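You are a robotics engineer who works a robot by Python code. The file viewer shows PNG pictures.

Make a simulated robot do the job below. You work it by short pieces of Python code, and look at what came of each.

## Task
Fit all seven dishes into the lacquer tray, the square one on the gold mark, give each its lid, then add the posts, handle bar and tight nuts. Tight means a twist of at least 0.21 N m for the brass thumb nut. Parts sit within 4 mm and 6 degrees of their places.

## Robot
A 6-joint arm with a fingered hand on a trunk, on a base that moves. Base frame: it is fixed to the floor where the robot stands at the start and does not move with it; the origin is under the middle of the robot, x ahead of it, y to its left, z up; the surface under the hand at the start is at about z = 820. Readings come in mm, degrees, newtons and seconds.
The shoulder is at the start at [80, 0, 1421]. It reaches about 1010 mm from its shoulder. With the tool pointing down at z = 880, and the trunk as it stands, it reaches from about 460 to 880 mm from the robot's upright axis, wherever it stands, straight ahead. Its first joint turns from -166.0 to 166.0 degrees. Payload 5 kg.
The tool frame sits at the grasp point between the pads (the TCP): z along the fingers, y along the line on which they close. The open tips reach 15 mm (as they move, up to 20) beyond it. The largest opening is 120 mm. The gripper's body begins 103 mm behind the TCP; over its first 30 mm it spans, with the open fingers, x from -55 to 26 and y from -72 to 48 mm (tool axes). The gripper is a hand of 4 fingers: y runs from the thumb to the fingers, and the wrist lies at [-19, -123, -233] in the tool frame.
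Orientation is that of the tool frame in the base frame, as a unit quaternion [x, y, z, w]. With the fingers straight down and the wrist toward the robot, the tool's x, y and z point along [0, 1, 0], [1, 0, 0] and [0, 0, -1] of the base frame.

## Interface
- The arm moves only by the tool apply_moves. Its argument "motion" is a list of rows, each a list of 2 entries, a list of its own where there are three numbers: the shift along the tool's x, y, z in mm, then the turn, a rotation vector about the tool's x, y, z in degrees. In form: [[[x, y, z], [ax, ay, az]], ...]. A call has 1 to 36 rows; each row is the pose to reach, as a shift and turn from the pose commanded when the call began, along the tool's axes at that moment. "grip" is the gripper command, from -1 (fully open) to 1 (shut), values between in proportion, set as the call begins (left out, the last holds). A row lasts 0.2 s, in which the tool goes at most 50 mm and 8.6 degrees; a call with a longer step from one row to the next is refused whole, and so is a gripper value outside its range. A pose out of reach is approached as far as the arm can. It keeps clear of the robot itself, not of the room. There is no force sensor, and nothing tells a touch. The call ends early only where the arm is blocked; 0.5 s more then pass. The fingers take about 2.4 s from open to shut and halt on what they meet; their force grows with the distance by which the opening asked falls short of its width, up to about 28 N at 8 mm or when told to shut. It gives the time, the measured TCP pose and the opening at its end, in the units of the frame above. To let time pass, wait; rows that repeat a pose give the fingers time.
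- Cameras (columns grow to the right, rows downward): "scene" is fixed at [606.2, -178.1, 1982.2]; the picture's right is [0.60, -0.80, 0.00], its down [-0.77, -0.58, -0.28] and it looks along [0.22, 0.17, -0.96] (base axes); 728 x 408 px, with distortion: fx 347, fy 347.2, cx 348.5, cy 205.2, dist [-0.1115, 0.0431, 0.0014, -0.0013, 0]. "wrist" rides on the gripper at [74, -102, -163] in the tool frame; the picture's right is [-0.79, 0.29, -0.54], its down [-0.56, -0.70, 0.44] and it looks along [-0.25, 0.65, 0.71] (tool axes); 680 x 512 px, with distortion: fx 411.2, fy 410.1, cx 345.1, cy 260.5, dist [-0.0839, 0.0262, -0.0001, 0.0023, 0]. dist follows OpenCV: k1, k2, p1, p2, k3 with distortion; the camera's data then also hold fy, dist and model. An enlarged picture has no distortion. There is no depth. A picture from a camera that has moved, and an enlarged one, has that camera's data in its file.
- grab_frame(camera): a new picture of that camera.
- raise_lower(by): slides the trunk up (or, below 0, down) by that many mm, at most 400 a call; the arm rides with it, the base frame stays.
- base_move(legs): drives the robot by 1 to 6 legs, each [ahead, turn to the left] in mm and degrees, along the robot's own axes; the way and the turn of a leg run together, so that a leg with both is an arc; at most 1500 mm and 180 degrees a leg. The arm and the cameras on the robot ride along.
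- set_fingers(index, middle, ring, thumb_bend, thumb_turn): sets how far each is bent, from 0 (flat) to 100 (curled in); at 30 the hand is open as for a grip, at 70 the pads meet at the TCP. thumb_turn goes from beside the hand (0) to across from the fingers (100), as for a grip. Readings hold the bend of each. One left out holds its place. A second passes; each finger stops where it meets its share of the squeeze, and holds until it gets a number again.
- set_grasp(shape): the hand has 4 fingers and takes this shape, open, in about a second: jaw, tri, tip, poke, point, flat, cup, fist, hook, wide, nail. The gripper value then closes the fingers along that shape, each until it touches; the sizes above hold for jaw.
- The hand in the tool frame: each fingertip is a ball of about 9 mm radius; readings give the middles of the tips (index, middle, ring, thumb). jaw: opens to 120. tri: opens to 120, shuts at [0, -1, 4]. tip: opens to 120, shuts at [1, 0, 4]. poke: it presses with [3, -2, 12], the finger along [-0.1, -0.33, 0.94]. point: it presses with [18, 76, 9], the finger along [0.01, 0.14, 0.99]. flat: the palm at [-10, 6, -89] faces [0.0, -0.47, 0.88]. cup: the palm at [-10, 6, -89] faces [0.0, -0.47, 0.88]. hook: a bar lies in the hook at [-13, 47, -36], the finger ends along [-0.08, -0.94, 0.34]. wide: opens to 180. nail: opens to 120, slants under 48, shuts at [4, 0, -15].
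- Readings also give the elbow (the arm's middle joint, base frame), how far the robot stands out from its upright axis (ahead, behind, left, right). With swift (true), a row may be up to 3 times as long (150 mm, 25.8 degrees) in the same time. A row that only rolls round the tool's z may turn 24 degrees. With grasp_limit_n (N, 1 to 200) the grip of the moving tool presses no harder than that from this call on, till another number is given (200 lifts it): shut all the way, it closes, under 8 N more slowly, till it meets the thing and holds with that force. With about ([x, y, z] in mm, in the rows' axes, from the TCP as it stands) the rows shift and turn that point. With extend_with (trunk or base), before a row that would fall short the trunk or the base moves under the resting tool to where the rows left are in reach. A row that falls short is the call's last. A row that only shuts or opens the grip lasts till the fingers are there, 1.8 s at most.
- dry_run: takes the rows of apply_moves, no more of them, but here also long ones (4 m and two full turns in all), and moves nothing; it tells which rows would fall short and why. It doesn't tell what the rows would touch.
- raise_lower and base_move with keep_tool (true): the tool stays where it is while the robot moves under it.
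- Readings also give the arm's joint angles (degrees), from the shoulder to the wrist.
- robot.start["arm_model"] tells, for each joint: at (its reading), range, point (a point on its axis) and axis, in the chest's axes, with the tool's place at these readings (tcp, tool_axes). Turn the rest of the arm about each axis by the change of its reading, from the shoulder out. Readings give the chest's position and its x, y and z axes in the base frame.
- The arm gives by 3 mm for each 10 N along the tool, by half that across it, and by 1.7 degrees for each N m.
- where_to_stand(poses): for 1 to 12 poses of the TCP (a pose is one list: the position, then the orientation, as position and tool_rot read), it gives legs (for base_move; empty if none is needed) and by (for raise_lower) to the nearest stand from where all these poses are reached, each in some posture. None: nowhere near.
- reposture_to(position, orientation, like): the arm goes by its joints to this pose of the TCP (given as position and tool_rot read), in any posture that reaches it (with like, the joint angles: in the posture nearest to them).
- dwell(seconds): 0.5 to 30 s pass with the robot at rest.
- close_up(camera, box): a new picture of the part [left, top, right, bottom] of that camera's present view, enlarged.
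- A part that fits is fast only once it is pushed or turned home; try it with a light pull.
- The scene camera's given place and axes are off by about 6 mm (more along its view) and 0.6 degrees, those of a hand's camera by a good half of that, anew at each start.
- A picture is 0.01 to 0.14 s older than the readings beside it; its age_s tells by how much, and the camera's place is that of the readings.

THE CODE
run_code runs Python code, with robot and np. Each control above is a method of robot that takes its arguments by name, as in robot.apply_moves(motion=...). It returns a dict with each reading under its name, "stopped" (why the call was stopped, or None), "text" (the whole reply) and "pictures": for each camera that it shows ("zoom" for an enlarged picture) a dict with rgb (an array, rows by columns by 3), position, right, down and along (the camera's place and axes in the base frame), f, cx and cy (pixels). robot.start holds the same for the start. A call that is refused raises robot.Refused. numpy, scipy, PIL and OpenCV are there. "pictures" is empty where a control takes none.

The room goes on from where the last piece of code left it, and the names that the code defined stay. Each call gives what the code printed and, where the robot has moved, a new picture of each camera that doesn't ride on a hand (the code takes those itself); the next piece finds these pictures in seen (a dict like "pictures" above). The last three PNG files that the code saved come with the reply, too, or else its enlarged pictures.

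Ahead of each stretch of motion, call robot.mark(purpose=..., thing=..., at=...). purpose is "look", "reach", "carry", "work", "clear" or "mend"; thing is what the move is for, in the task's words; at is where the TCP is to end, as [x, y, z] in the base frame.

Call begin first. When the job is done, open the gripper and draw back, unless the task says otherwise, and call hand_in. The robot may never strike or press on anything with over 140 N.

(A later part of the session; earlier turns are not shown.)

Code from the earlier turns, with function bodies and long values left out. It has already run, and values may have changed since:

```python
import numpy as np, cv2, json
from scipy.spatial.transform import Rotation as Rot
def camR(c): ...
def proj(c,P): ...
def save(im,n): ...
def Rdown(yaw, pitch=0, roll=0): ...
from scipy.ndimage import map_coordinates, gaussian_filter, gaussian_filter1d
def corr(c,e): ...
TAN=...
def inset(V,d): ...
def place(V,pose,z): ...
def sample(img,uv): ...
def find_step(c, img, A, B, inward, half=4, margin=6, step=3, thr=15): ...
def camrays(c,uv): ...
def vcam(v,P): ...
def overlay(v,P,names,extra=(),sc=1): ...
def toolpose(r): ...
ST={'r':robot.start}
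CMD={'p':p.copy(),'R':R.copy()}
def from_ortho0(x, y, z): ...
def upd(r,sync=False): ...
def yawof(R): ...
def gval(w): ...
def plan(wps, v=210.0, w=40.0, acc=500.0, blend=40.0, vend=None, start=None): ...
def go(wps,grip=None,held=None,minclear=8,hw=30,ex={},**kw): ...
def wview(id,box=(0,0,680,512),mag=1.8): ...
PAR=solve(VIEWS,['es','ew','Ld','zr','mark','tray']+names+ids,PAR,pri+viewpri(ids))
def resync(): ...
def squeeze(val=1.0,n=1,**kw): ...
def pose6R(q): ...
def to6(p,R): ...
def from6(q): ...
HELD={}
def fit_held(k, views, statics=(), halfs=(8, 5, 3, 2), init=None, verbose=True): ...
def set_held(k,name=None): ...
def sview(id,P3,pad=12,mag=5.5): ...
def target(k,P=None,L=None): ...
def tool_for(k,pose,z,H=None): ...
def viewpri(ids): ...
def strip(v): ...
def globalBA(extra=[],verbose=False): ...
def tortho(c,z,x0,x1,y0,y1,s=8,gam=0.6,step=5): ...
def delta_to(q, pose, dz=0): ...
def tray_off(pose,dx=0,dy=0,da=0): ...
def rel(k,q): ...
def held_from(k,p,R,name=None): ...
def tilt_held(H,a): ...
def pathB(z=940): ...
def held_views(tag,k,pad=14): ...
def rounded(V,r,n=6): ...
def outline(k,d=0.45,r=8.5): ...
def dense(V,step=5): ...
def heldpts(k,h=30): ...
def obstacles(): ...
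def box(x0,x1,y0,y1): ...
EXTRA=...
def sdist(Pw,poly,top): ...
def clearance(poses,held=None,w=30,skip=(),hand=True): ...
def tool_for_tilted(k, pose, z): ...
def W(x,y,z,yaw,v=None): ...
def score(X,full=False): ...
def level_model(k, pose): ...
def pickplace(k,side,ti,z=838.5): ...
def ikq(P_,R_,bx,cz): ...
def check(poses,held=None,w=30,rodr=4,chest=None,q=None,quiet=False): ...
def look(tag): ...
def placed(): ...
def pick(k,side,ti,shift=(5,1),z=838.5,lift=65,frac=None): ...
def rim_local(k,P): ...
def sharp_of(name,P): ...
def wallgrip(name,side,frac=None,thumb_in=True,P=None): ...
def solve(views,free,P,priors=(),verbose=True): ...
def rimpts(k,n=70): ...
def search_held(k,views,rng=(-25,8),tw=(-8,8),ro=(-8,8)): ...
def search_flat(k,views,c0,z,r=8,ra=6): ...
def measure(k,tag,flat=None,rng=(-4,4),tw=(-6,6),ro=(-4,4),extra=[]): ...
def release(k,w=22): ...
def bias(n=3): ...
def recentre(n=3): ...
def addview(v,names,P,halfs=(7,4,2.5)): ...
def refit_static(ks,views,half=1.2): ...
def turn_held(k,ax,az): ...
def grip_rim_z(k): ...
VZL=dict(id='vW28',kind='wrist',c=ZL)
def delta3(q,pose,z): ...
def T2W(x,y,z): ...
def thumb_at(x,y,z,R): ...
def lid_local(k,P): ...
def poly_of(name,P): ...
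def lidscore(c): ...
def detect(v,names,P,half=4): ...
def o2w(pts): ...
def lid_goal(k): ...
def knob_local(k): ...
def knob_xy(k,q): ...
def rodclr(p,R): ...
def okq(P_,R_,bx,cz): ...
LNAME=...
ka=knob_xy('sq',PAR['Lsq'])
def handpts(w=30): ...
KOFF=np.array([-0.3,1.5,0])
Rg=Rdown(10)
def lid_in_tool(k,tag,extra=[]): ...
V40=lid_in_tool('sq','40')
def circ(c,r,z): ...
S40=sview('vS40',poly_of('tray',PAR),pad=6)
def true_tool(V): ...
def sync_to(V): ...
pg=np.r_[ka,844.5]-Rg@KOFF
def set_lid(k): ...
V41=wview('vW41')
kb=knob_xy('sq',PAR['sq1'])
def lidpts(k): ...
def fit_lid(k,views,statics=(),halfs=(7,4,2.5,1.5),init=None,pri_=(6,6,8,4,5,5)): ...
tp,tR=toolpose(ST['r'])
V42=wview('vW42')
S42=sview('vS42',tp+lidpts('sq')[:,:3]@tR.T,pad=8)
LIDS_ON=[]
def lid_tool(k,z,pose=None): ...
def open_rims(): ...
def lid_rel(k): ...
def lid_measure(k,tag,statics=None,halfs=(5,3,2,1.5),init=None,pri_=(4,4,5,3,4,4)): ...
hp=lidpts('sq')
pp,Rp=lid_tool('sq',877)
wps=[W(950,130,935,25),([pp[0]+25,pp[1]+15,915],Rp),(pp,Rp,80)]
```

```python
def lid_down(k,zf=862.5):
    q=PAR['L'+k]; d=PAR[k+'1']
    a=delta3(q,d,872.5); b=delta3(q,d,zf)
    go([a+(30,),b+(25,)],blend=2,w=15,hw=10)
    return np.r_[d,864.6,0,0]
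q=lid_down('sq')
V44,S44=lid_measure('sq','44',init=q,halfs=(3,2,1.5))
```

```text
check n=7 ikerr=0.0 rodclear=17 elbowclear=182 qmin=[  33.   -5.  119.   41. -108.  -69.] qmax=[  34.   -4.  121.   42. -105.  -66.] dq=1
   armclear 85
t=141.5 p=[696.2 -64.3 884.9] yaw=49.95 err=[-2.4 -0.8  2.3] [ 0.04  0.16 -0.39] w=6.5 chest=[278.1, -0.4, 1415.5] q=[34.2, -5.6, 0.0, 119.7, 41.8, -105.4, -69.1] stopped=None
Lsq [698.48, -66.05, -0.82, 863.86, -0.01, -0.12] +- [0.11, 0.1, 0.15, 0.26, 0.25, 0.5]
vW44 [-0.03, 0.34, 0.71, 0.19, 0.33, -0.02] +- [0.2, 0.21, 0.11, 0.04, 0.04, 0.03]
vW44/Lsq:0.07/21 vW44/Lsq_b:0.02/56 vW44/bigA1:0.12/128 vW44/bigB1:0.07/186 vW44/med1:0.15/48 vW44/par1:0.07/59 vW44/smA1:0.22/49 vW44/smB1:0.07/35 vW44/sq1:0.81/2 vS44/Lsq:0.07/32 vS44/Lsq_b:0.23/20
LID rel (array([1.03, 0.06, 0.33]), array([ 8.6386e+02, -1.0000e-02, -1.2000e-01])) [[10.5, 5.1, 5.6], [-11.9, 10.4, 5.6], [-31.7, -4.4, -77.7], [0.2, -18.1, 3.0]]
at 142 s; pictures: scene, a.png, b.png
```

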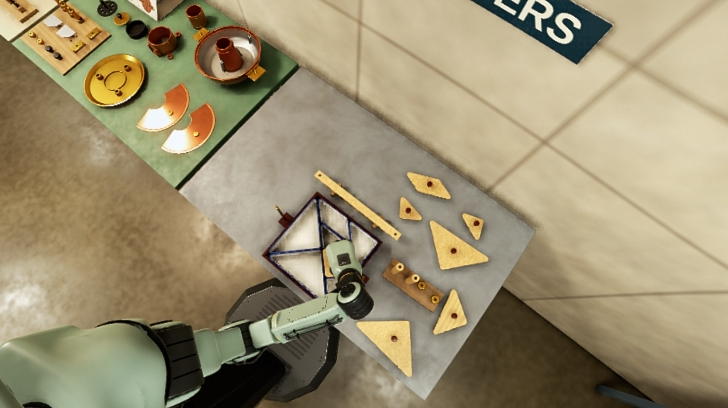

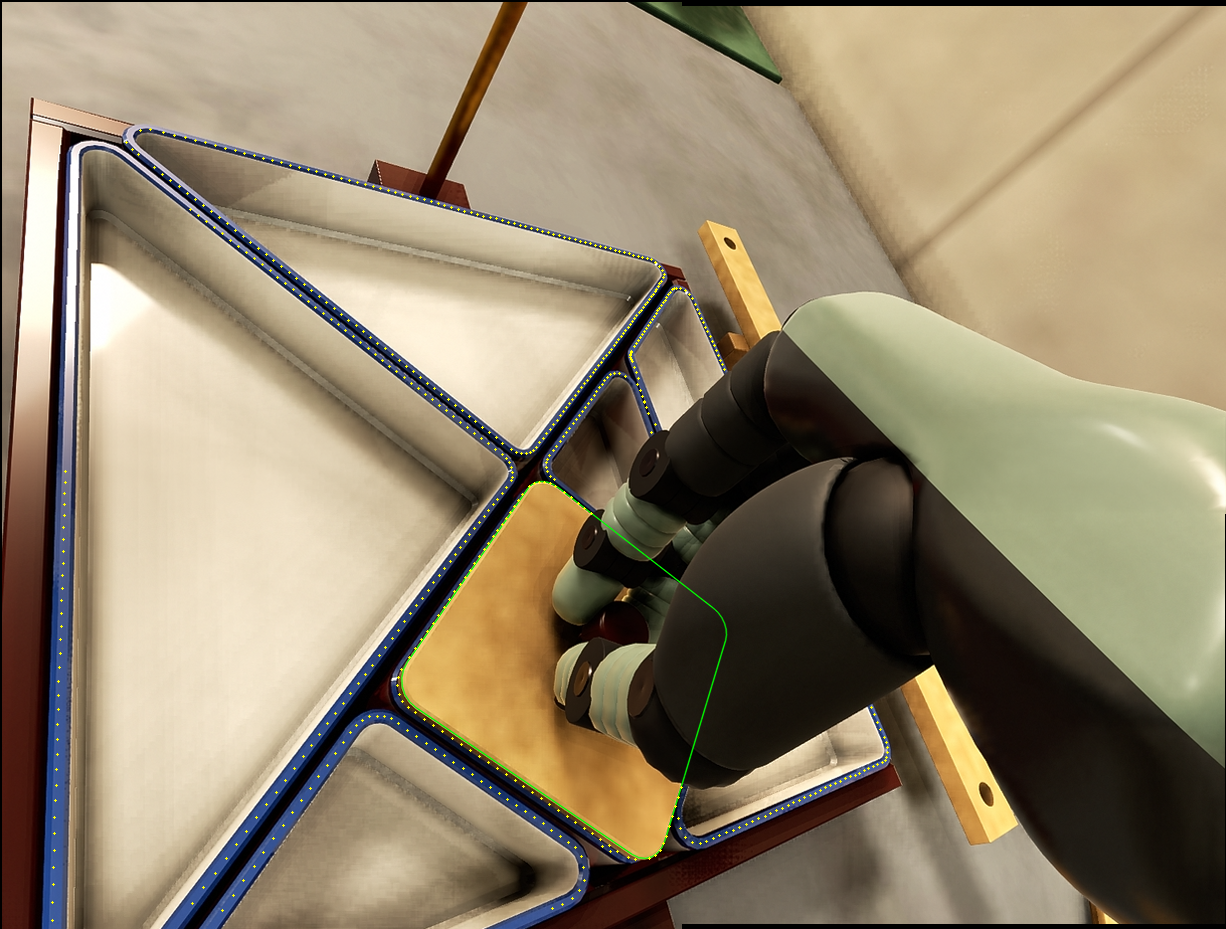

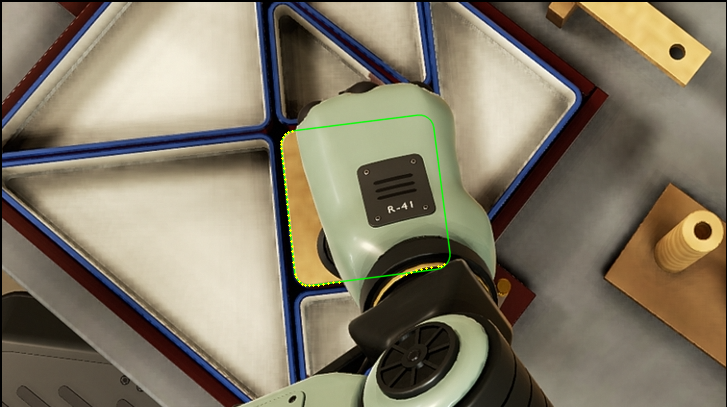

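```python
def lid_release(k):
    robot.mark(purpose='clear',thing=LNAME[k],at=[float(v) for v in CMD['p']+[0,0,35]])
    b=bias(2)
    r=robot.apply_moves(motion=[[[0,0,-0.7],[0,0,0]],[[0,0,-1.3],[0,0,0]],[[0,0,-1.5],[0,0,0]]],grip=gval(32)); CMD['p']=CMD['p']+CMD['R']@np.array([0,0,-1.5]); upd(r); print(r['fingertips'])
    LIDS_ON.append(k); recentre(1)
    kx=knob_xy(k,PAR['L'+k]); EXTRA.append((place(outline(k),PAR['L'+k],0)[:,:2],864.3,'lid'+k)); EXTRA.append((circ(kx,9,0)[::2,:2],885,'knob'+k))
EXTRA[:]=[e for e in EXTRA if e[2]!='sqlid']
def lid_reach(k,yaw,via=(),zpre=880):
    ka=knob_xy(k,PAR['L'+k]); Rg=Rdown(yaw); pg=np.r_[ka,844.5]-Rg@KOFF
    robot.mark(purpose='reach',thing=LNAME[k],at=[float(v) for v in pg])
    wps=[(CMD['p']+[0,0,36],CMD['R'],110)]+list(via)+[(np.r_[pg[:2],zpre+14],Rg),(np.r_[pg[:2],zpre],Rg,100)]
    ps=plan(wps,blend=14); print(clearance(ps[2:],w=32))
    go(wps,blend=14,grip=gval(34)); return pg,Rg
KOFF=np.array([0,-1.0,0])
lid_release('sq')
pg,Rg=lid_reach('par',8,via=[W(790,-60,925,35)])
V45=lid_in_tool('par','45'); save(overlay(V45,PAR,['Lpar']),'a.png')
S45=sview('vS45',poly_of('tray',PAR),pad=6); save(tortho(vcam(S45,PAR),862,-150,150,-150,150,s=3,step=20),'b.png')
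```

```text
t=143.6 p=[696.1 -63.2 887. ] yaw=50.10 err=[-2.5  0.4  2.9] [-0.01  0.05 -0.24] w=36.3 chest=[278.1, -0.4, 1415.4] q=[34.2, -5.6, 0.0, 120.2, 41.8, -105.7, -68.9] stopped=None
[[11.3, 25.0, 5.1], [-12.2, 24.6, 4.8], [-33.0, -7.3, -64.5], [-0.2, -33.6, 4.5]]
bias [-2.5  0.4  2.9]
{'knobsq': (24.5, 0)}
check n=14 ikerr=0.0 rodclear=31 elbowclear=148 qmin=[  17.   -5.   44.   17. -109.  -67.] qmax=[ 34.  45. 124.  43. -56. -30.] dq=12
   armclear 65
t=147.1 p=[1103.6 -154.6  875.7] yaw=8.11 err=[ 0.2  1.4 -4.3] [0.05 0.41 0.11] w=34.5 chest=[278.4, 0.4, 1415.2] q=[17.0, 45.3, 0.0, 43.3, 17.9, -56.0, -30.7] stopped=None
vW45 [ 1.67  0.21 -1.57 -0.17 -0.02  0.02] 108
at 147 s; pictures: scene, a.png, b.png
```

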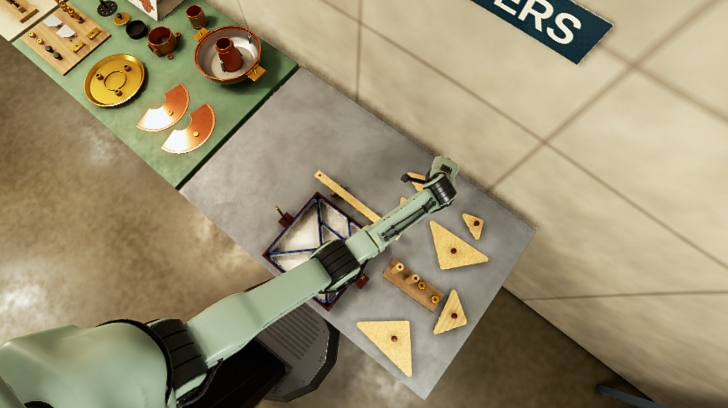

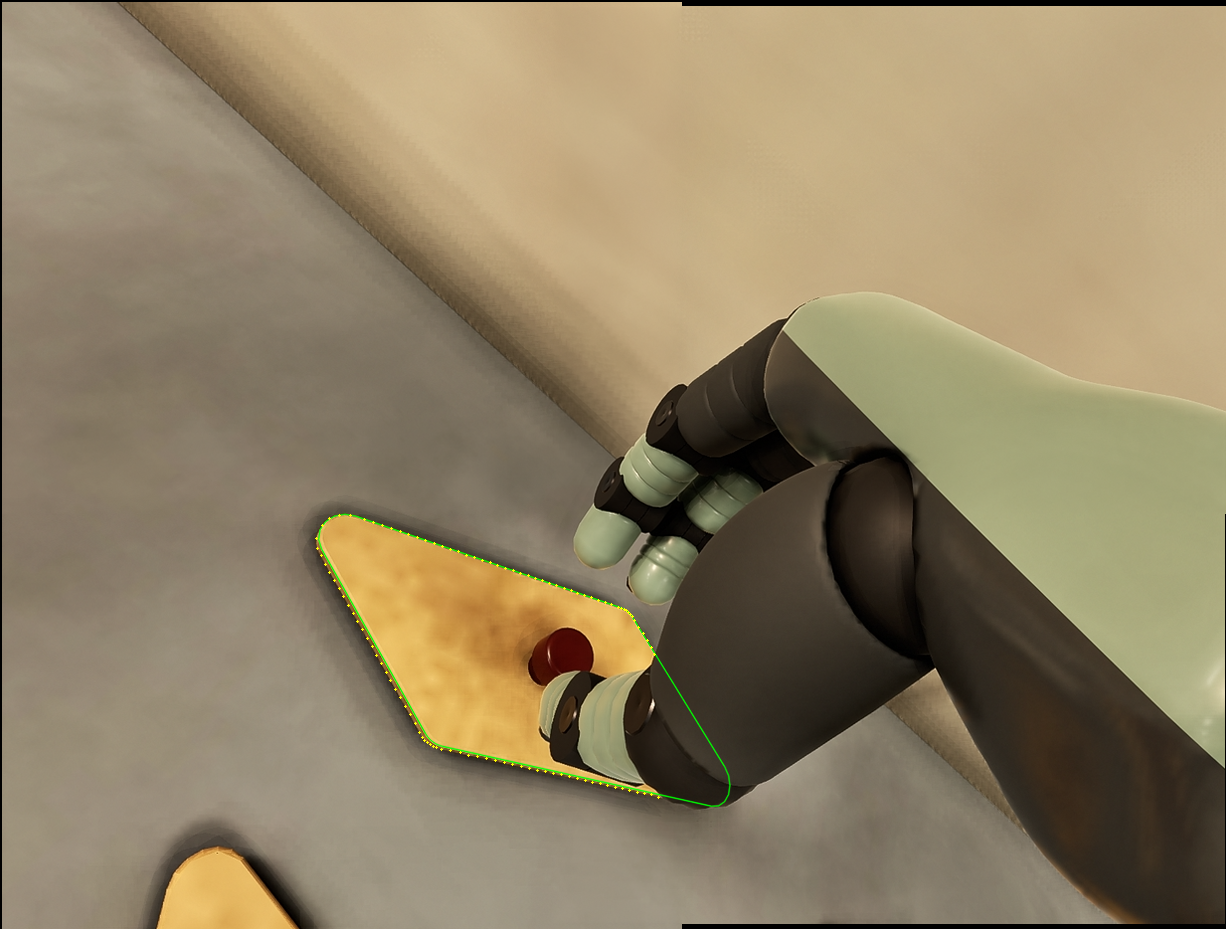

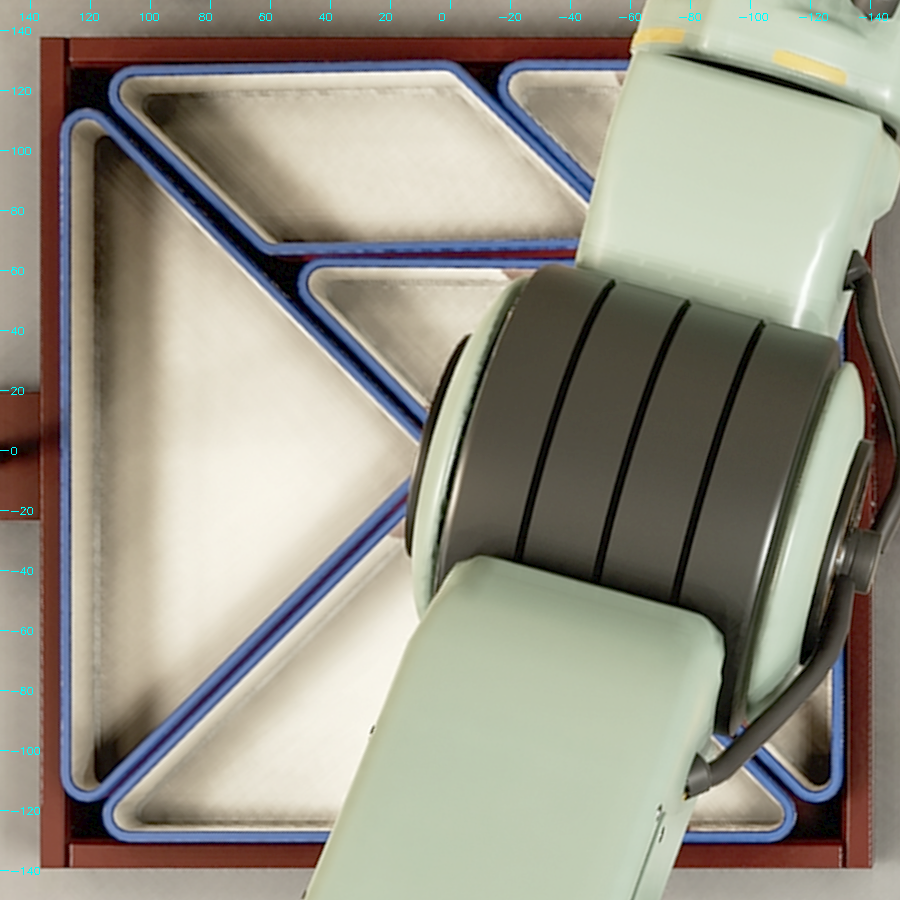

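```python
def lid_pick_carry(k,V,pg,Rg,via=(),lift=75,zh=878,zc=918):
    sync_to(V)
    go([(pg+[0,0,15],Rg),(pg,Rg)],v=80,blend=5)
    squeeze(n=4); set_lid(k); hp=lidpts(k)
    pp,Rp=lid_tool(k,zh); robot.mark(purpose='carry',thing=LNAME[k],at=[float(v) for v in pp-[0,0,14]])
    wps=[(CMD['p']+[0,0,lift],CMD['R'],120)]+list(via)+[(np.r_[pp[:2],zc],Rp),(pp,Rp,80)]
    ps=plan(wps,blend=14,v=200,acc=450); cl=clearance(ps[2:],hp,w=10); print(cl)
    assert min(v[0] for v in cl.values())>0
    go(wps,held=hp,hw=10,blend=14,v=200,acc=450)
lid_pick_carry('par',V45,pg,Rg)
V46,S46=lid_measure('par','46',halfs=(7,4,2.5,1.5))
```

```text
cmd->true [ 0.2  0.6 -2.1] [0.09 0.27 0.21]
check n=3 ikerr=0.0 rodclear=232 elbowclear=273 qmin=[ 17.  46.  34.  18. -54. -34.] qmax=[ 17.  47.  41.  20. -49. -32.] dq=4
   armclear 103
t=148.0 p=[1103.8 -157.5  846.6] yaw=8.03 err=[ 0.4 -1.5  2.1] [0.06 0.25 0.03] w=34.4 chest=[277.8, 1.3, 1414.7] q=[17.2, 47.5, 0.0, 33.8, 19.9, -49.1, -34.0] stopped=None
t=149.3 p=[1103.3 -157.   846.8] yaw=7.95 err=[-0.1 -1.   2.3] [ 0.14  0.33 -0.05] w=4.4 chest=[278.0, 1.1, 1414.6] q=[17.2, 47.6, 0.0, 33.9, 19.7, -49.3, -33.8] stopped=None
[[12.3, 10.9, 5.8], [-11.2, 9.9, 5.4], [-33.0, -7.3, -64.5], [0.5, -18.4, 5.1]] [67.0, 69.0, 95.0, 67.0, 100.0]
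{'bar': (31.7, 9), 'wall': (18.6, 12), 'med1': (8.8, 12), 'par1': (7.7, 12), 'bigB1': (10.8, 12), 'smB1': (9.4, 12), 'sq1': (21.1, 12), 'lidsq': (17.7, 12), 'floor': (39.7, 12)}
check n=15 ikerr=0.0 rodclear=61 elbowclear=145 qmin=[ -7.  -5.  38. -13. -86. -33.] qmax=[ 17.  46. 125.  19. -52.  19.] dq=12
   armclear 84
t=152.7 p=[800.1  26.4 897.4] yaw=-14.70 err=[ 0.5 -1.  -1.8] [-0.13  0.14  0.  ] w=3.9 chest=[279.5, -0.3, 1415.2] q=[-7.0, -5.1, 0.0, 123.3, -12.8, -83.6, 19.3] stopped=None
Lpar [800.51, 28.45, 2.7, 877.56, -0.56, 3.0] +- [0.1, 0.11, 0.09, 0.27, 0.24, 0.44]
vW46 [-0.19, 1.12, 0.08, 0.14, -0.01, -0.03] +- [0.36, 0.37, 0.25, 0.09, 0.08, 0.06]
vW46/Lpar:0.05/31 vW46/Lpar_b:0.06/55 vW46/bigB1:0.16/78 vW46/med1:0.04/36 vW46/par1:0.09/66 vW46/smB1:0.27/60 vS46/Lpar:0.13/38 vS46/Lpar_b:0.09/22
LID rel (array([ 1.42, -0.04,  3.13]), array([ 8.7756e+02, -5.6000e-01,  3.0000e+00])) [[10.9, 12.3, 4.9], [-12.2, 7.9, 3.4], [-32.9, -4.9, -77.6], [0.0, -14.4, 4.6]]
at 153 s; pictures: scene, a.png, b.png
```

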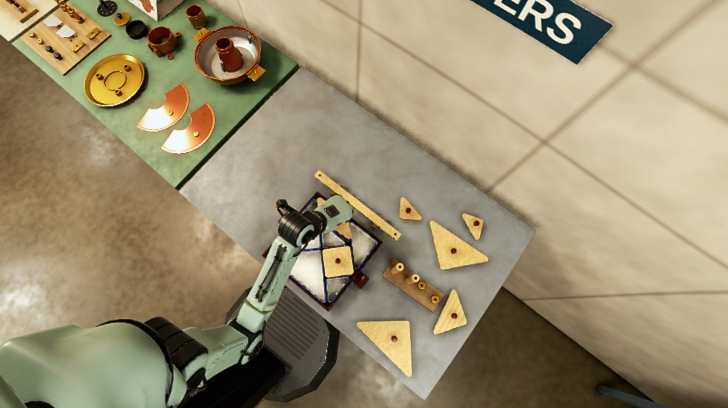

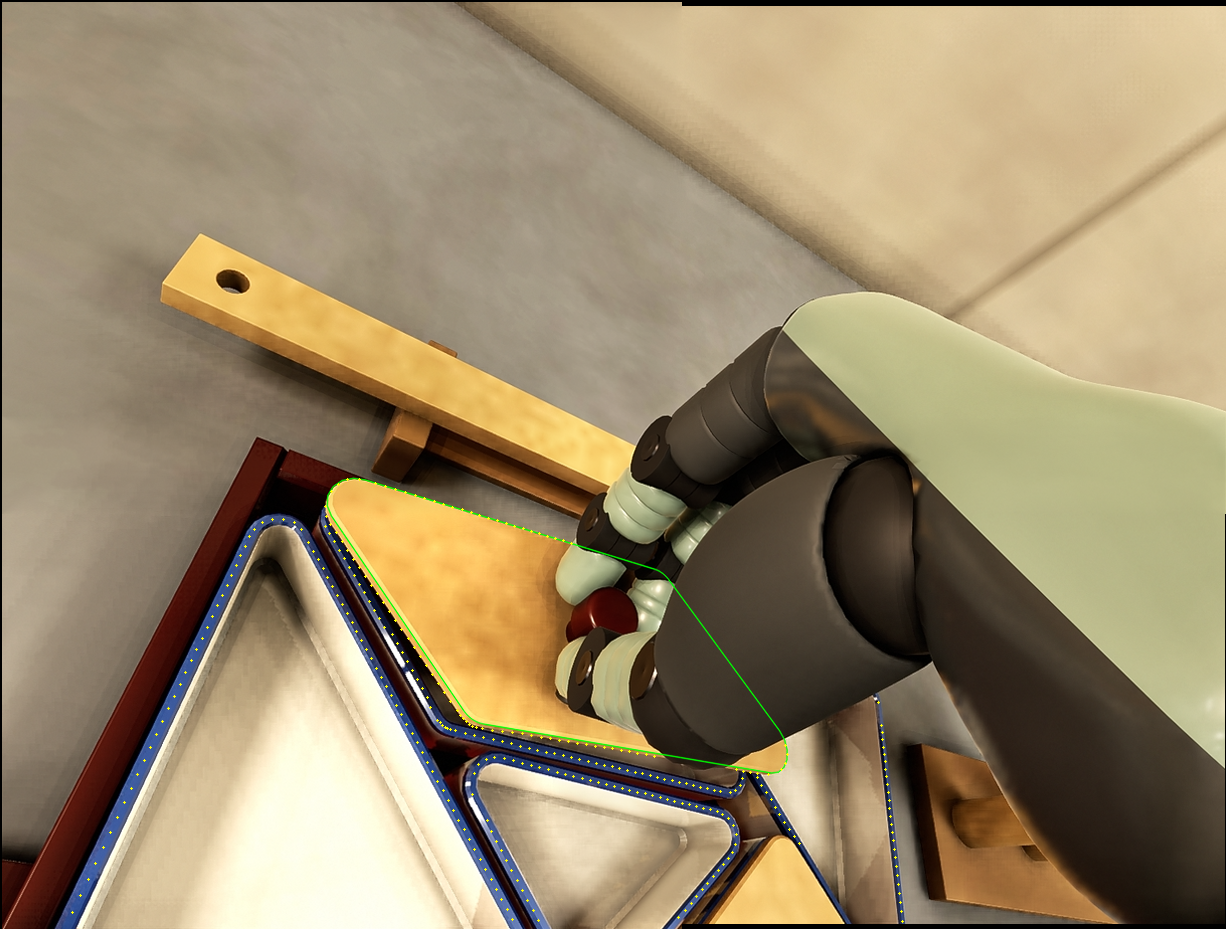

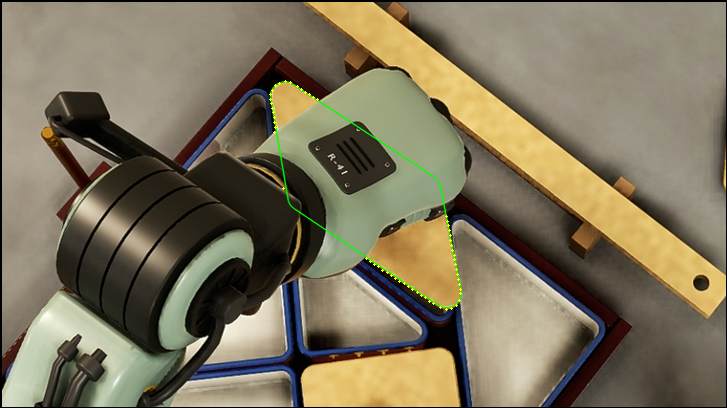

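```python
def lid_down(k,zf=862.3,zm=873.5):
    q=PAR['L'+k]; d=PAR[k+'1']
    a=delta3(q,d,zm); b=delta3(q,d,zf)
    go([a+(30,),b+(25,)],blend=2,w=15,hw=10)
    return np.r_[d,864.0,0,0]
q=lid_down('par')
V47,S47=lid_measure('par','47',init=q,halfs=(3,2,1.5),statics=[n for n in open_rims() if n!='par1'])
```

```text
check n=13 ikerr=0.0 rodclear=42 elbowclear=186 qmin=[ -8.  -8. 122. -16. -83.  20.] qmax=[ -7.  -5. 124. -13. -78.  25.] dq=1
   armclear 121
t=155.8 p=[796.5  27.1 883.6] yaw=-17.69 err=[-0.5 -0.2 -0.2] [0.21 0.02 0.17] w=4.4 chest=[278.4, -0.7, 1415.4] q=[-8.0, -8.0, 0.0, 122.4, -15.2, -77.9, 24.6] stopped=None
Lpar [799.32, 28.67, -1.05, 863.98, 0.25, 1.28] +- [0.09, 0.1, 0.08, 0.27, 0.25, 0.41]
vW47 [-1.07, 0.57, 0.01, 0.08, 0.02, -0.03] +- [0.35, 0.37, 0.25, 0.1, 0.08, 0.06]
vW47/Lpar:0.05/31 vW47/Lpar_b:0.10/56 vW47/bigB1:0.07/76 vW47/med1:0.03/32 vW47/smB1:0.21/64 vS47/Lpar:0.09/39 vS47/Lpar_b:0.07/23
LID rel (array([ 0.23,  0.19, -0.62]), array([8.6398e+02, 2.5000e-01, 1.2800e+00])) [[10.9, 12.2, 6.1], [-12.2, 7.9, 3.4], [-32.9, -4.9, -77.6], [0.3, -15.1, 3.5]]
at 156 s; pictures: scene, a.png, b.png
```

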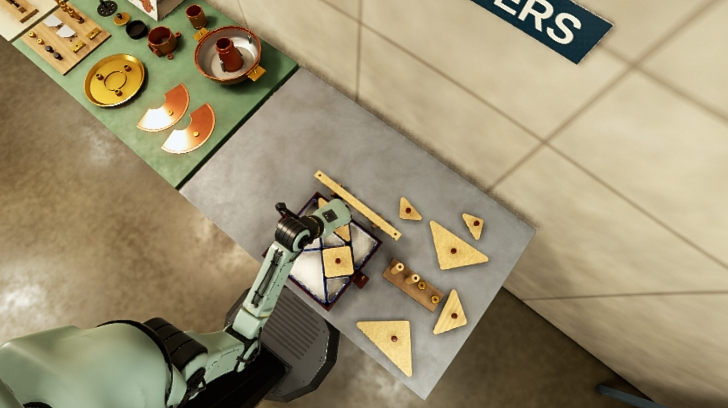

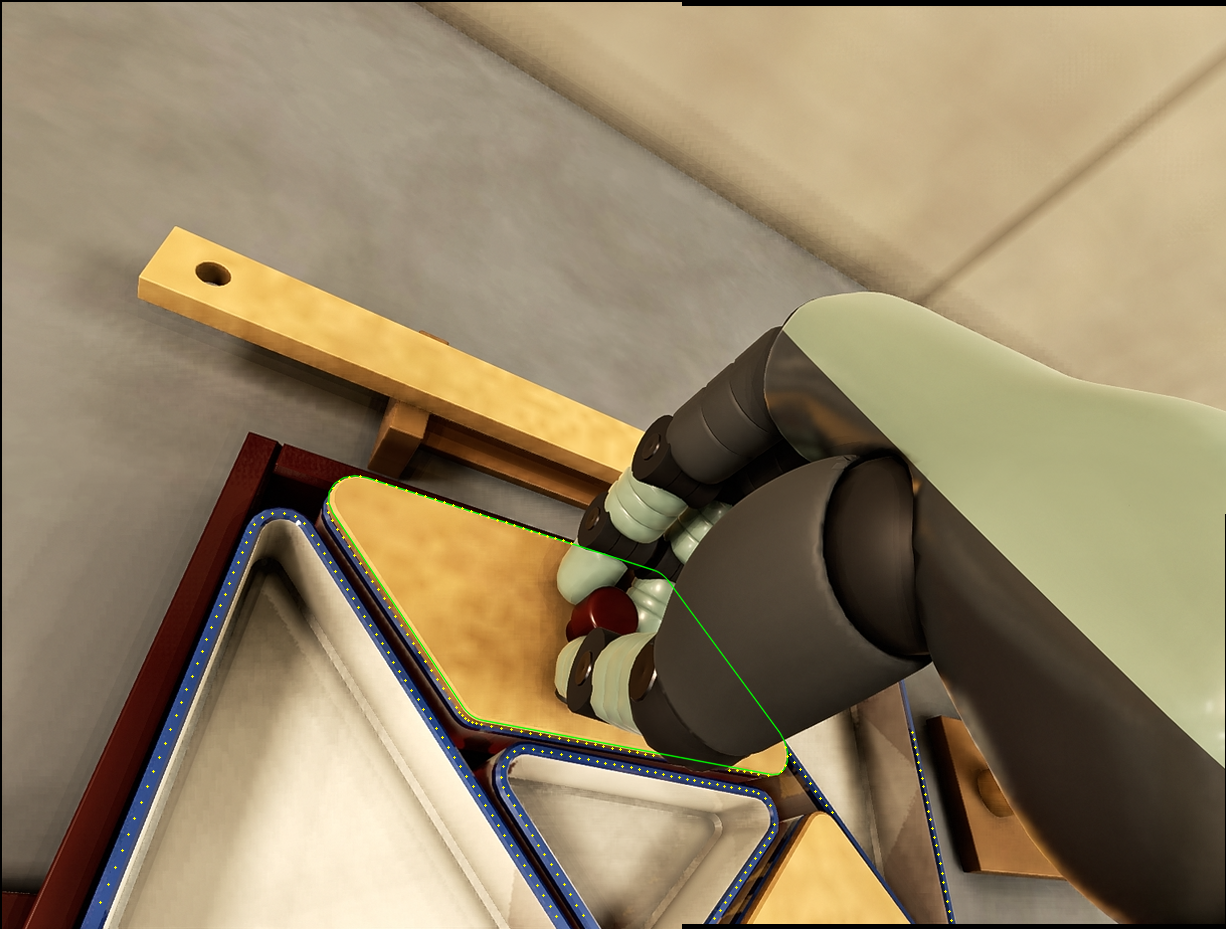

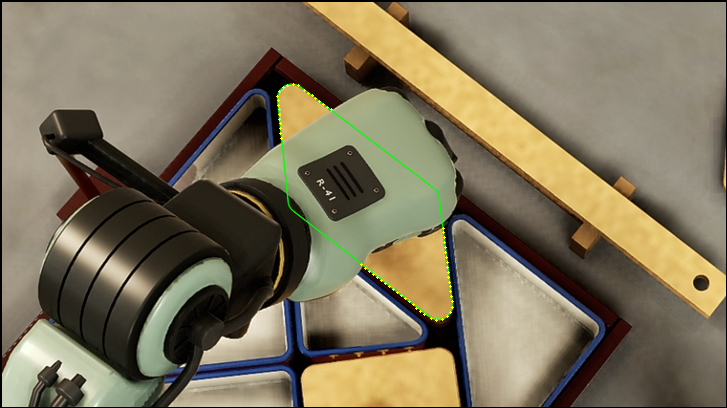

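```python
lid_release('par')
pg,Rg=lid_reach('smB',14,via=[W(860,-20,920,-5)])
V48=lid_in_tool('smB','48',extra=['LbigB'][:0])
lid_pick_carry('smB',V48,pg,Rg,lift=85,zc=925)
V49,S49=lid_measure('smB','49',halfs=(7,4,2.5,1.5))
```

```text
t=158.0 p=[797.4  25.5 884.1] yaw=-17.79 err=[ 0.5 -1.8 -1.2] [ 0.12 -0.05  0.08] w=31.2 chest=[278.8, -0.6, 1415.3] q=[-7.9, -8.1, 0.0, 122.5, -15.2, -77.8, 24.5] stopped=None
[[11.0, 25.4, 4.7], [-10.9, 25.1, 4.4], [-32.9, -8.7, -64.6], [0.3, -27.2, 4.4]]
bias [ 0.5 -1.8 -1.2]
{'knobpar': (20.3, 0), 'bar': (33.6, 5)}
check n=10 ikerr=0.0 rodclear=54 elbowclear=146 qmin=[ -8.  -7.  81. -15. -84. -35.] qmax=[ 21.  25. 126.  21. -75.  24.] dq=11
   armclear 49
t=160.4 p=[ 977.9 -148.2  880.8] yaw=13.81 err=[-1.7  0.5  0.8] [ 0.09 -0.07 -0.19] w=33.4 chest=[278.6, -0.5, 1415.3] q=[21.4, 24.5, 0.0, 80.9, 21.3, -74.9, -35.3] stopped=None
vW48 [-0.58 -0.26 -1.87 -0.06 -0.15  0.03] 63
cmd->true [-2.8  1.   2.3] [ 0.01 -0.21 -0.21]
check n=3 ikerr=0.0 rodclear=123 elbowclear=175 qmin=[ 21.  24.  75.  21. -73. -37.] qmax=[ 21.  24.  80.  22. -69. -36.] dq=2
   armclear 33
t=161.5 p=[ 982.5 -149.7  846.9] yaw=13.81 err=[ 2.9 -1.   2.4] [ 0.09 -0.07 -0.19] w=34.2 chest=[277.6, -0.4, 1415.9] q=[21.3, 24.6, 0.0, 74.8, 21.9, -69.2, -37.4] stopped=None
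t=162.8 p=[ 983.6 -150.6  847.3] yaw=13.81 err=[ 4.  -1.9  2.8] [ 0.02 -0.16 -0.19] w=3.3 chest=[277.9, -0.5, 1415.8] q=[21.3, 24.6, 0.0, 74.9, 21.8, -69.3, -37.3] stopped=None
[[12.2, 11.0, 5.7], [-11.0, 9.1, 4.9], [-32.9, -8.7, -64.6], [0.1, -18.9, 5.9]] [67.0, 69.0, 95.0, 67.0, 100.0]
{'bar': (36.0, 0), 'med1': (21.6, 10), 'lidpar': (6.6, 10), 'smB1': (7.7, 10), 'par1': (9.4, 10), 'knobpar': (8.6, 7), 'sq1': (10.7, 10), 'lidsq': (7.4, 10), 'bigA1': (16.5, 10), 'bigB1': (10.2, 10), 'knobsq': (39.1, 9), 'floor': (39.7, 10)}
check n=13 ikerr=0.0 rodclear=92 elbowclear=148 qmin=[ 14.  -9.  77.  21. -92. -37.] qmax=[ 21.  25. 129.  23. -71. -33.] dq=7
   armclear 39
t=165.9 p=[ 7.453e+02 -3.000e-01  8.972e+02] yaw=25.89 err=[ 1.7 -0.1 -2.5] [-0.02 -0.   -0.07] w=2.2 chest=[278.4, 1.3, 1415.6] q=[14.3, -9.1, 0.0, 126.7, 23.0, -87.8, -34.8] stopped=None
LsmB [741.52, 1.35, -1.33, 876.88, 2.42, 0.14] +- [0.51, 0.17, 0.48, 1.58, 2.28, 1.33]
vW49 [0.41, -0.17, 0.06, -0.09, 0.04, -0.01] +- [0.31, 0.29, 0.15, 0.07, 0.07, 0.04]
vW49/LsmB:0.27/2 vW49/LsmB_b:0.09/47 vW49/bigA1:0.19/48 vW49/bigB1:0.10/144 vW49/med1:0.06/39 vW49/smB1:0.20/50 vS49/LsmB:0.37/7
LID rel (array([-2.13,  1.19,  0.68]), array([8.7688e+02, 2.4200e+00, 1.4000e-01])) [[12.3, 9.8, 5.6], [-12.0, 7.2, 3.6], [-32.0, -4.8, -77.6], [-0.9, -16.6, 3.7]]
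at 166 s; pictures: scene, a.png, b.png
```

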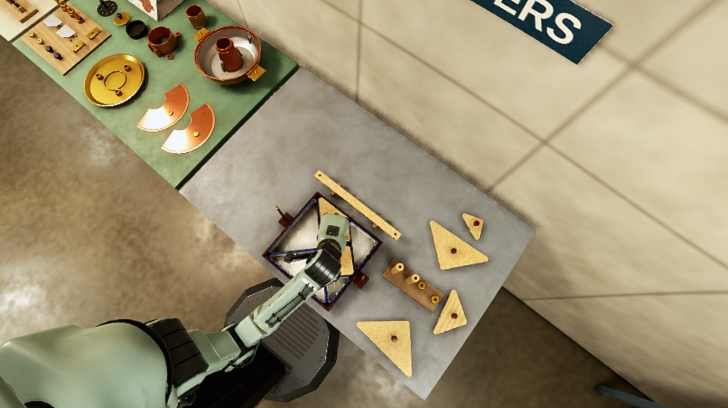

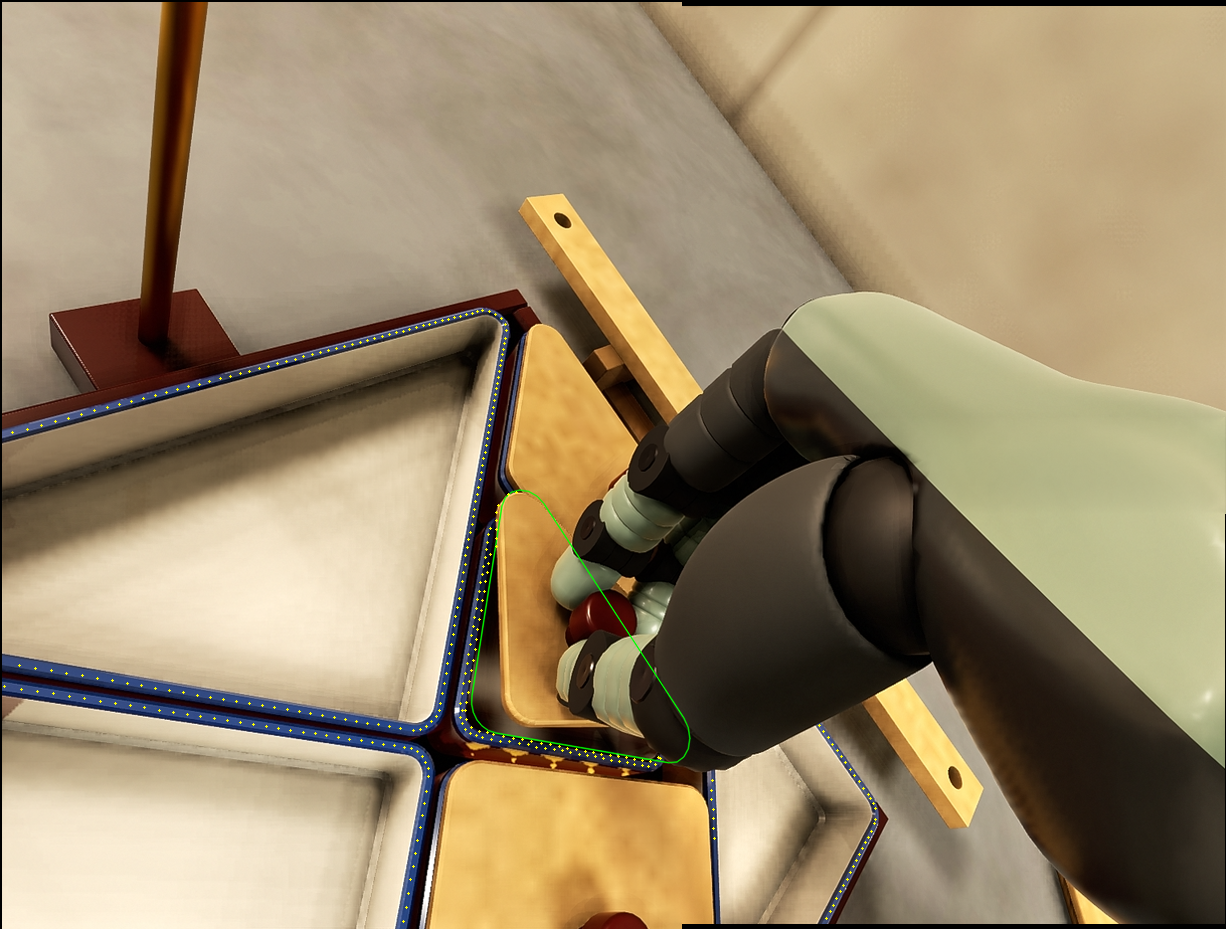

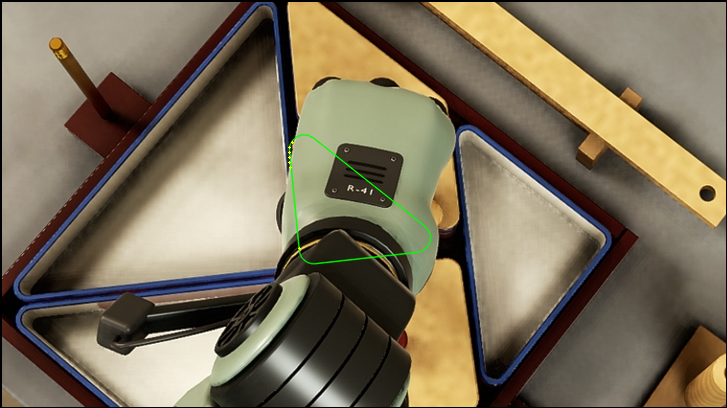

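```python
def lidscore(c):
    if '_lid2' not in c:
        r=c['rgb'].astype(np.float32); c['_lid2']=np.clip(np.minimum(r[...,0],r[...,1]*1.35)-r[...,2]*1.15,22,200)
    return c['_lid2']
def knobscore(c):
    if '_knob' not in c:
        r=c['rgb'].astype(np.float32); c['_knob']=np.clip(200*(r[...,0]-r[...,1])/(r[...,0]+r[...,1]+15),30,200)
    return c['_knob']
_poly3=poly_of
def poly_of(name,P):
    if name[0]=='L' and name.endswith('_k'):
        n=name[:-2]; q=P[n]
        if len(q)==3: q=np.r_[q,P['lid'][2],0,0]
        return circ(knob_local(n[1:]),P['knob'][0],P['knob'][1])@pose6R(q).T+np.array([q[0],q[1],q[3]])
    return _poly3(name,P)
PAR['knob']=np.array([8.7,19.8])
_detect2=detect
def detect(v,names,P,half=4):
    obs=_detect2(v,names,P,half); c=vcam(v,P)
    for n in names:
        if n[0]!='L': continue
        V=poly_of(n+'_k',P)
        for i in range(len(V)):
            A,B=V[i],V[(i+1)%len(V)]; l=np.linalg.norm(B-A); t=(B-A)/l; inw=np.array([-t[1],t[0],0]); d=np.asarray(c['position'])-A
            if d@inw<0: continue
            uv=find_step(c,knobscore(v['c']),A,B,inw,half=min(half,4),margin=l/2,step=5,thr=40)
            if len(uv): obs.append((n+'_k',i,camrays(c,uv),uv))
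    v['obs']=obs; return obs
# calibrate knob model on the table views
P0=dict(PAR); P0['Lsq']=np.array([1117.97,319.07,-39.32]); P0['Lpar']=np.array([1102.4,-156.16,22.22])
va,vb,vc=dict(V40),dict(V45),dict(VZL)
detect(va,['Lsq'],P0,2); detect(vb,['Lpar'],P0,2); detect(vc,['Lsq'],P0,2)
Q=solve([va,vb,vc],['knob','vW40','vW45','vW28'],P0,viewpri(['vW40','vW45','vW28'])); PAR['knob']=Q['knob']
def search_lid(k,views,yr=24,tr=9):
    n='L'+k; tp,tR=toolpose(ST['r']); p0,R0=tp+tR@HELD[n][0],tR@HELD[n][1]
    kl=np.r_[knob_local(k),13.5]; piv=p0+R0@kl
    Vo=dense(inset(lid_local(k,PAR)[:,:2][::1],0)[::1],4) if False else dense(lid_local(k,PAR)[:,:2],4)
    Vi=dense(outline(k,3.2,6.2),4); Vx=dense(outline(k,-2.2,11.6),4)
    best=(-1e9,); ims=[(vcam(v,PAR),gaussian_filter((lidscore(v['c'])>60).astype(np.float32),1.5)) for v in views]
    A=np.c_[Vi,np.full(len(Vi),-2)]-kl; B=np.c_[Vx,np.full(len(Vx),-2)]-kl
    for a in np.arange(-yr,yr+.1,2):
        for tx in np.arange(-tr,tr+.1,3):
            for ty_ in np.arange(-tr,tr+.1,3):
                R=Rot.from_rotvec(np.radians([tx,ty_,0])).as_matrix()@Rot.from_euler('z',a,degrees=True).as_matrix()@R0
                for dx,dy in ((0,0),(2.5,0),(-2.5,0),(0,2.5),(0,-2.5),(2.5,2.5),(-2.5,2.5),(2.5,-2.5),(-2.5,-2.5)):
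                    o=piv+[dx,dy,0]
                    sc=sum(np.nansum(sample(im,proj(c,o+A@R.T)))-np.nansum(sample(im,proj(c,o+B@R.T))) for c,im in ims)-0.02*(tx*tx+ty_*ty_)
                    if sc>best[0]: best=(sc,o-R@kl,R,a,tx,ty_,dx,dy)
    print('search',best[0],best[3:]); return to6(best[1],best[2])
q=search_lid('smB',[V49,S49])
fit_lid('smB',[V49,S49],open_rims(),halfs=(4,3,2,1.5),init=q); print(lid_rel('smB'))
save(overlay(V49,PAR,['LsmB','LsmB_k']),'a.png')
```

```text
knob [8.62, 19.4] +- [0.19, 0.34]
vW40 [-0.89, 0.01, -0.22, 0.01, 0.01, -0.16] +- [0.46, 0.45, 0.28, 0.1, 0.1, 0.1]
vW45 [1.09, -0.31, -1.57, -0.06, -0.13, 0.06] +- [0.46, 0.46, 0.32, 0.1, 0.1, 0.08]
vW28 [0.43, 0.12, 0.24, 0.08, 0.01, -0.03] +- [0.47, 0.42, 0.47, 0.09, 0.09, 0.1]
vW40/Lsq:0.07/49 vW40/Lsq_b:0.06/57 vW40/Lsq_k:0.05/12 vW45/Lpar:0.10/50 vW45/Lpar_b:0.07/58 vW45/Lpar_k:0.04/13 vW28/Lsq:0.04/52 vW28/Lsq_b:0.07/52 vW28/Lsq_k:0.04/13
search 16.907246780395507 (np.float64(2.0), np.float64(9.0), np.float64(-3.0), 2.5, 2.5)
LsmB [751.32, 0.95, 6.29, 874.27, -1.99, 4.07] +- [0.35, 0.15, 0.35, 0.87, 0.93, 1.24]
vW49 [0.41, -0.15, 0.06, -0.09, 0.04, -0.01] +- [0.31, 0.29, 0.15, 0.07, 0.07, 0.04]
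vW49/LsmB:0.07/2 vW49/LsmB_b:0.05/40 vW49/LsmB_k:0.22/12 vW49/bigA1:0.19/48 vW49/bigB1:0.10/144 vW49/med1:0.07/39 vW49/smB1:0.21/50 vS49/LsmB:0.10/1 vS49/LsmB_b:1.50/1
(array([7.67, 0.8 , 8.3 ]), array([874.27,  -1.99,   4.07]))
at 166 s; pictures: a.png
```

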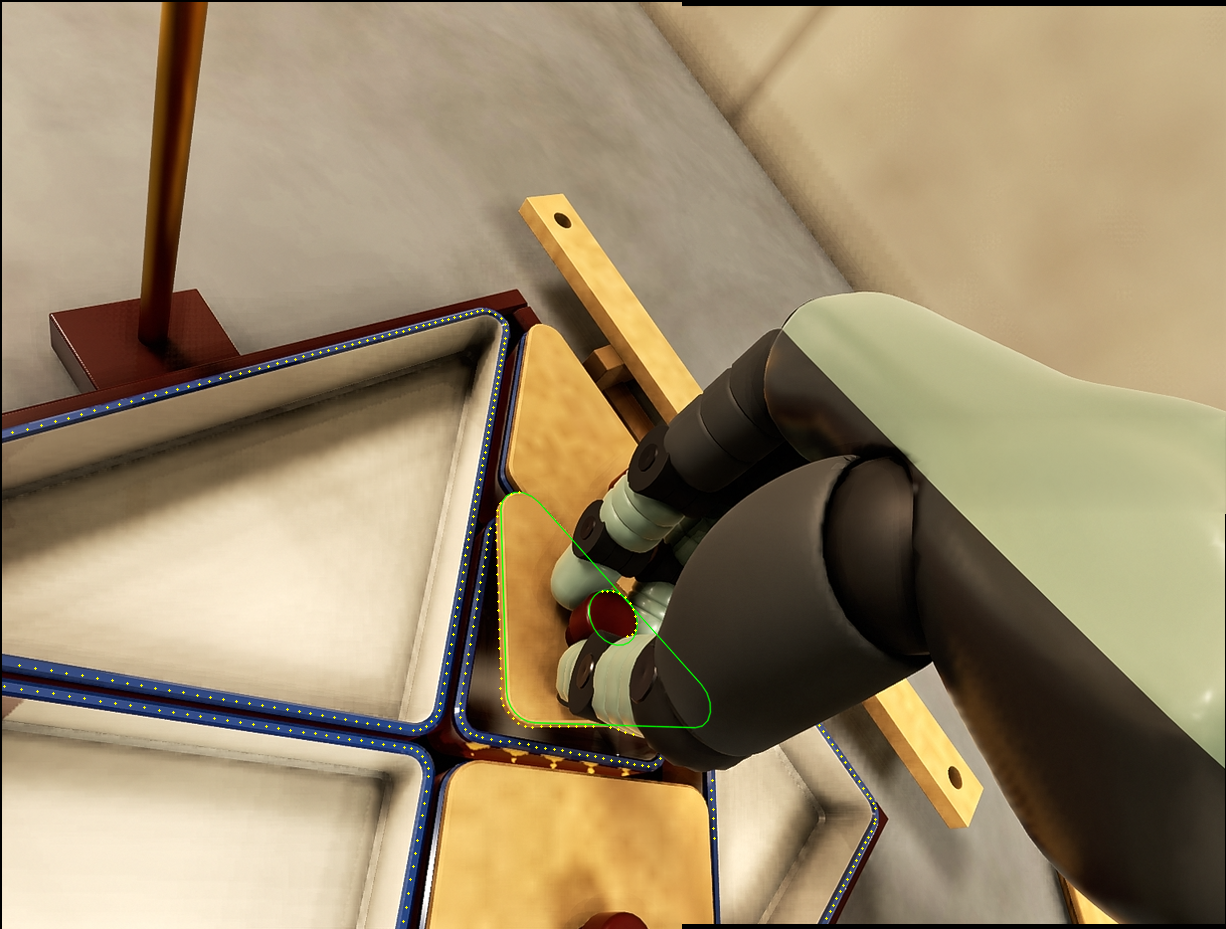

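```python
def knob_in_tool(k):
    H=HELD['L'+k]; return (H[0]+H[1]@np.r_[knob_local(k),14]).round(1)
print([ (k,knob_in_tool(k)) for k in ('sq','par','smB')])
v=dict(V49); detect(v,open_rims(),PAR,half=2); Q=solve([v],['smB1','vW49'],PAR,viewpri(['vW49'])); print(rel('smB',Q['smB1']))
a=delta3(PAR['LsmB'],PAR['smB1'],873.5); go([a+(25,)],w=15,hw=10)
V50,S50=lid_measure('smB','50',init=np.r_[PAR['smB1'],873.5,0,0],halfs=(4,3,2,1.5)); print(knob_in_tool('smB'))
```

```text
[('sq', array([-3. , -0.3,  7. ])), ('par', array([2.2, 2.3, 5.8])), ('smB', array([0.3, 2.1, 8.6]))]
smB1 [744.13, 0.06, -2.1] +- [0.13, 0.13, 0.24]
vW49 [0.73, -0.12, 0.19, -0.1, 0.09, -0.01] +- [0.31, 0.3, 0.16, 0.07, 0.07, 0.04]
vW49/bigA1:0.08/48 vW49/bigB1:0.09/144 vW49/med1:0.03/39 vW49/smB1:0.04/50
[ 0.67  0.86 -0.45]
check n=27 ikerr=0.0 rodclear=92 elbowclear=207 qmin=[ 14. -15. 127.  21. -88. -35.] qmax=[ 15.  -9. 130.  23. -79. -29.] dq=0
   armclear 128
t=171.8 p=[736.2  -1.4 895.5] yaw=17.66 err=[ 2.3 -0.9 -2.7] [-0.03  0.35  0.01] w=2.3 chest=[278.6, 1.2, 1415.6] q=[14.0, -14.9, 0.0, 129.7, 20.7, -78.7, -29.1] stopped=None
LsmB [743.65, 0.55, -1.38, 873.24, -0.51, -1.64] +- [0.38, 0.19, 0.29, 0.83, 1.21, 1.14]
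vW50 [-0.18, 0.35, -0.05, 0.05, 0.1, -0.06] +- [0.28, 0.28, 0.15, 0.07, 0.06, 0.05]
vW50/LsmB:0.23/1 vW50/LsmB_b:0.03/39 vW50/LsmB_k:0.09/12 vW50/bigA1:0.11/49 vW50/bigB1:0.10/144 vW50/med1:0.06/35 vW50/smB1:0.14/32 vS50/LsmB:1.18/2 vS50/LsmB_b:0.24/7
LID rel (array([0.01, 0.4 , 0.63]), array([ 8.7324e+02, -5.1000e-01, -1.6400e+00])) [[12.6, 10.4, 5.7], [-11.9, 7.7, 4.1], [-32.0, -4.8, -77.6], [-0.9, -16.6, 3.7]]
[1.5 1.7 8.6]
at 172 s; pictures: scene, a.png, b.png
```

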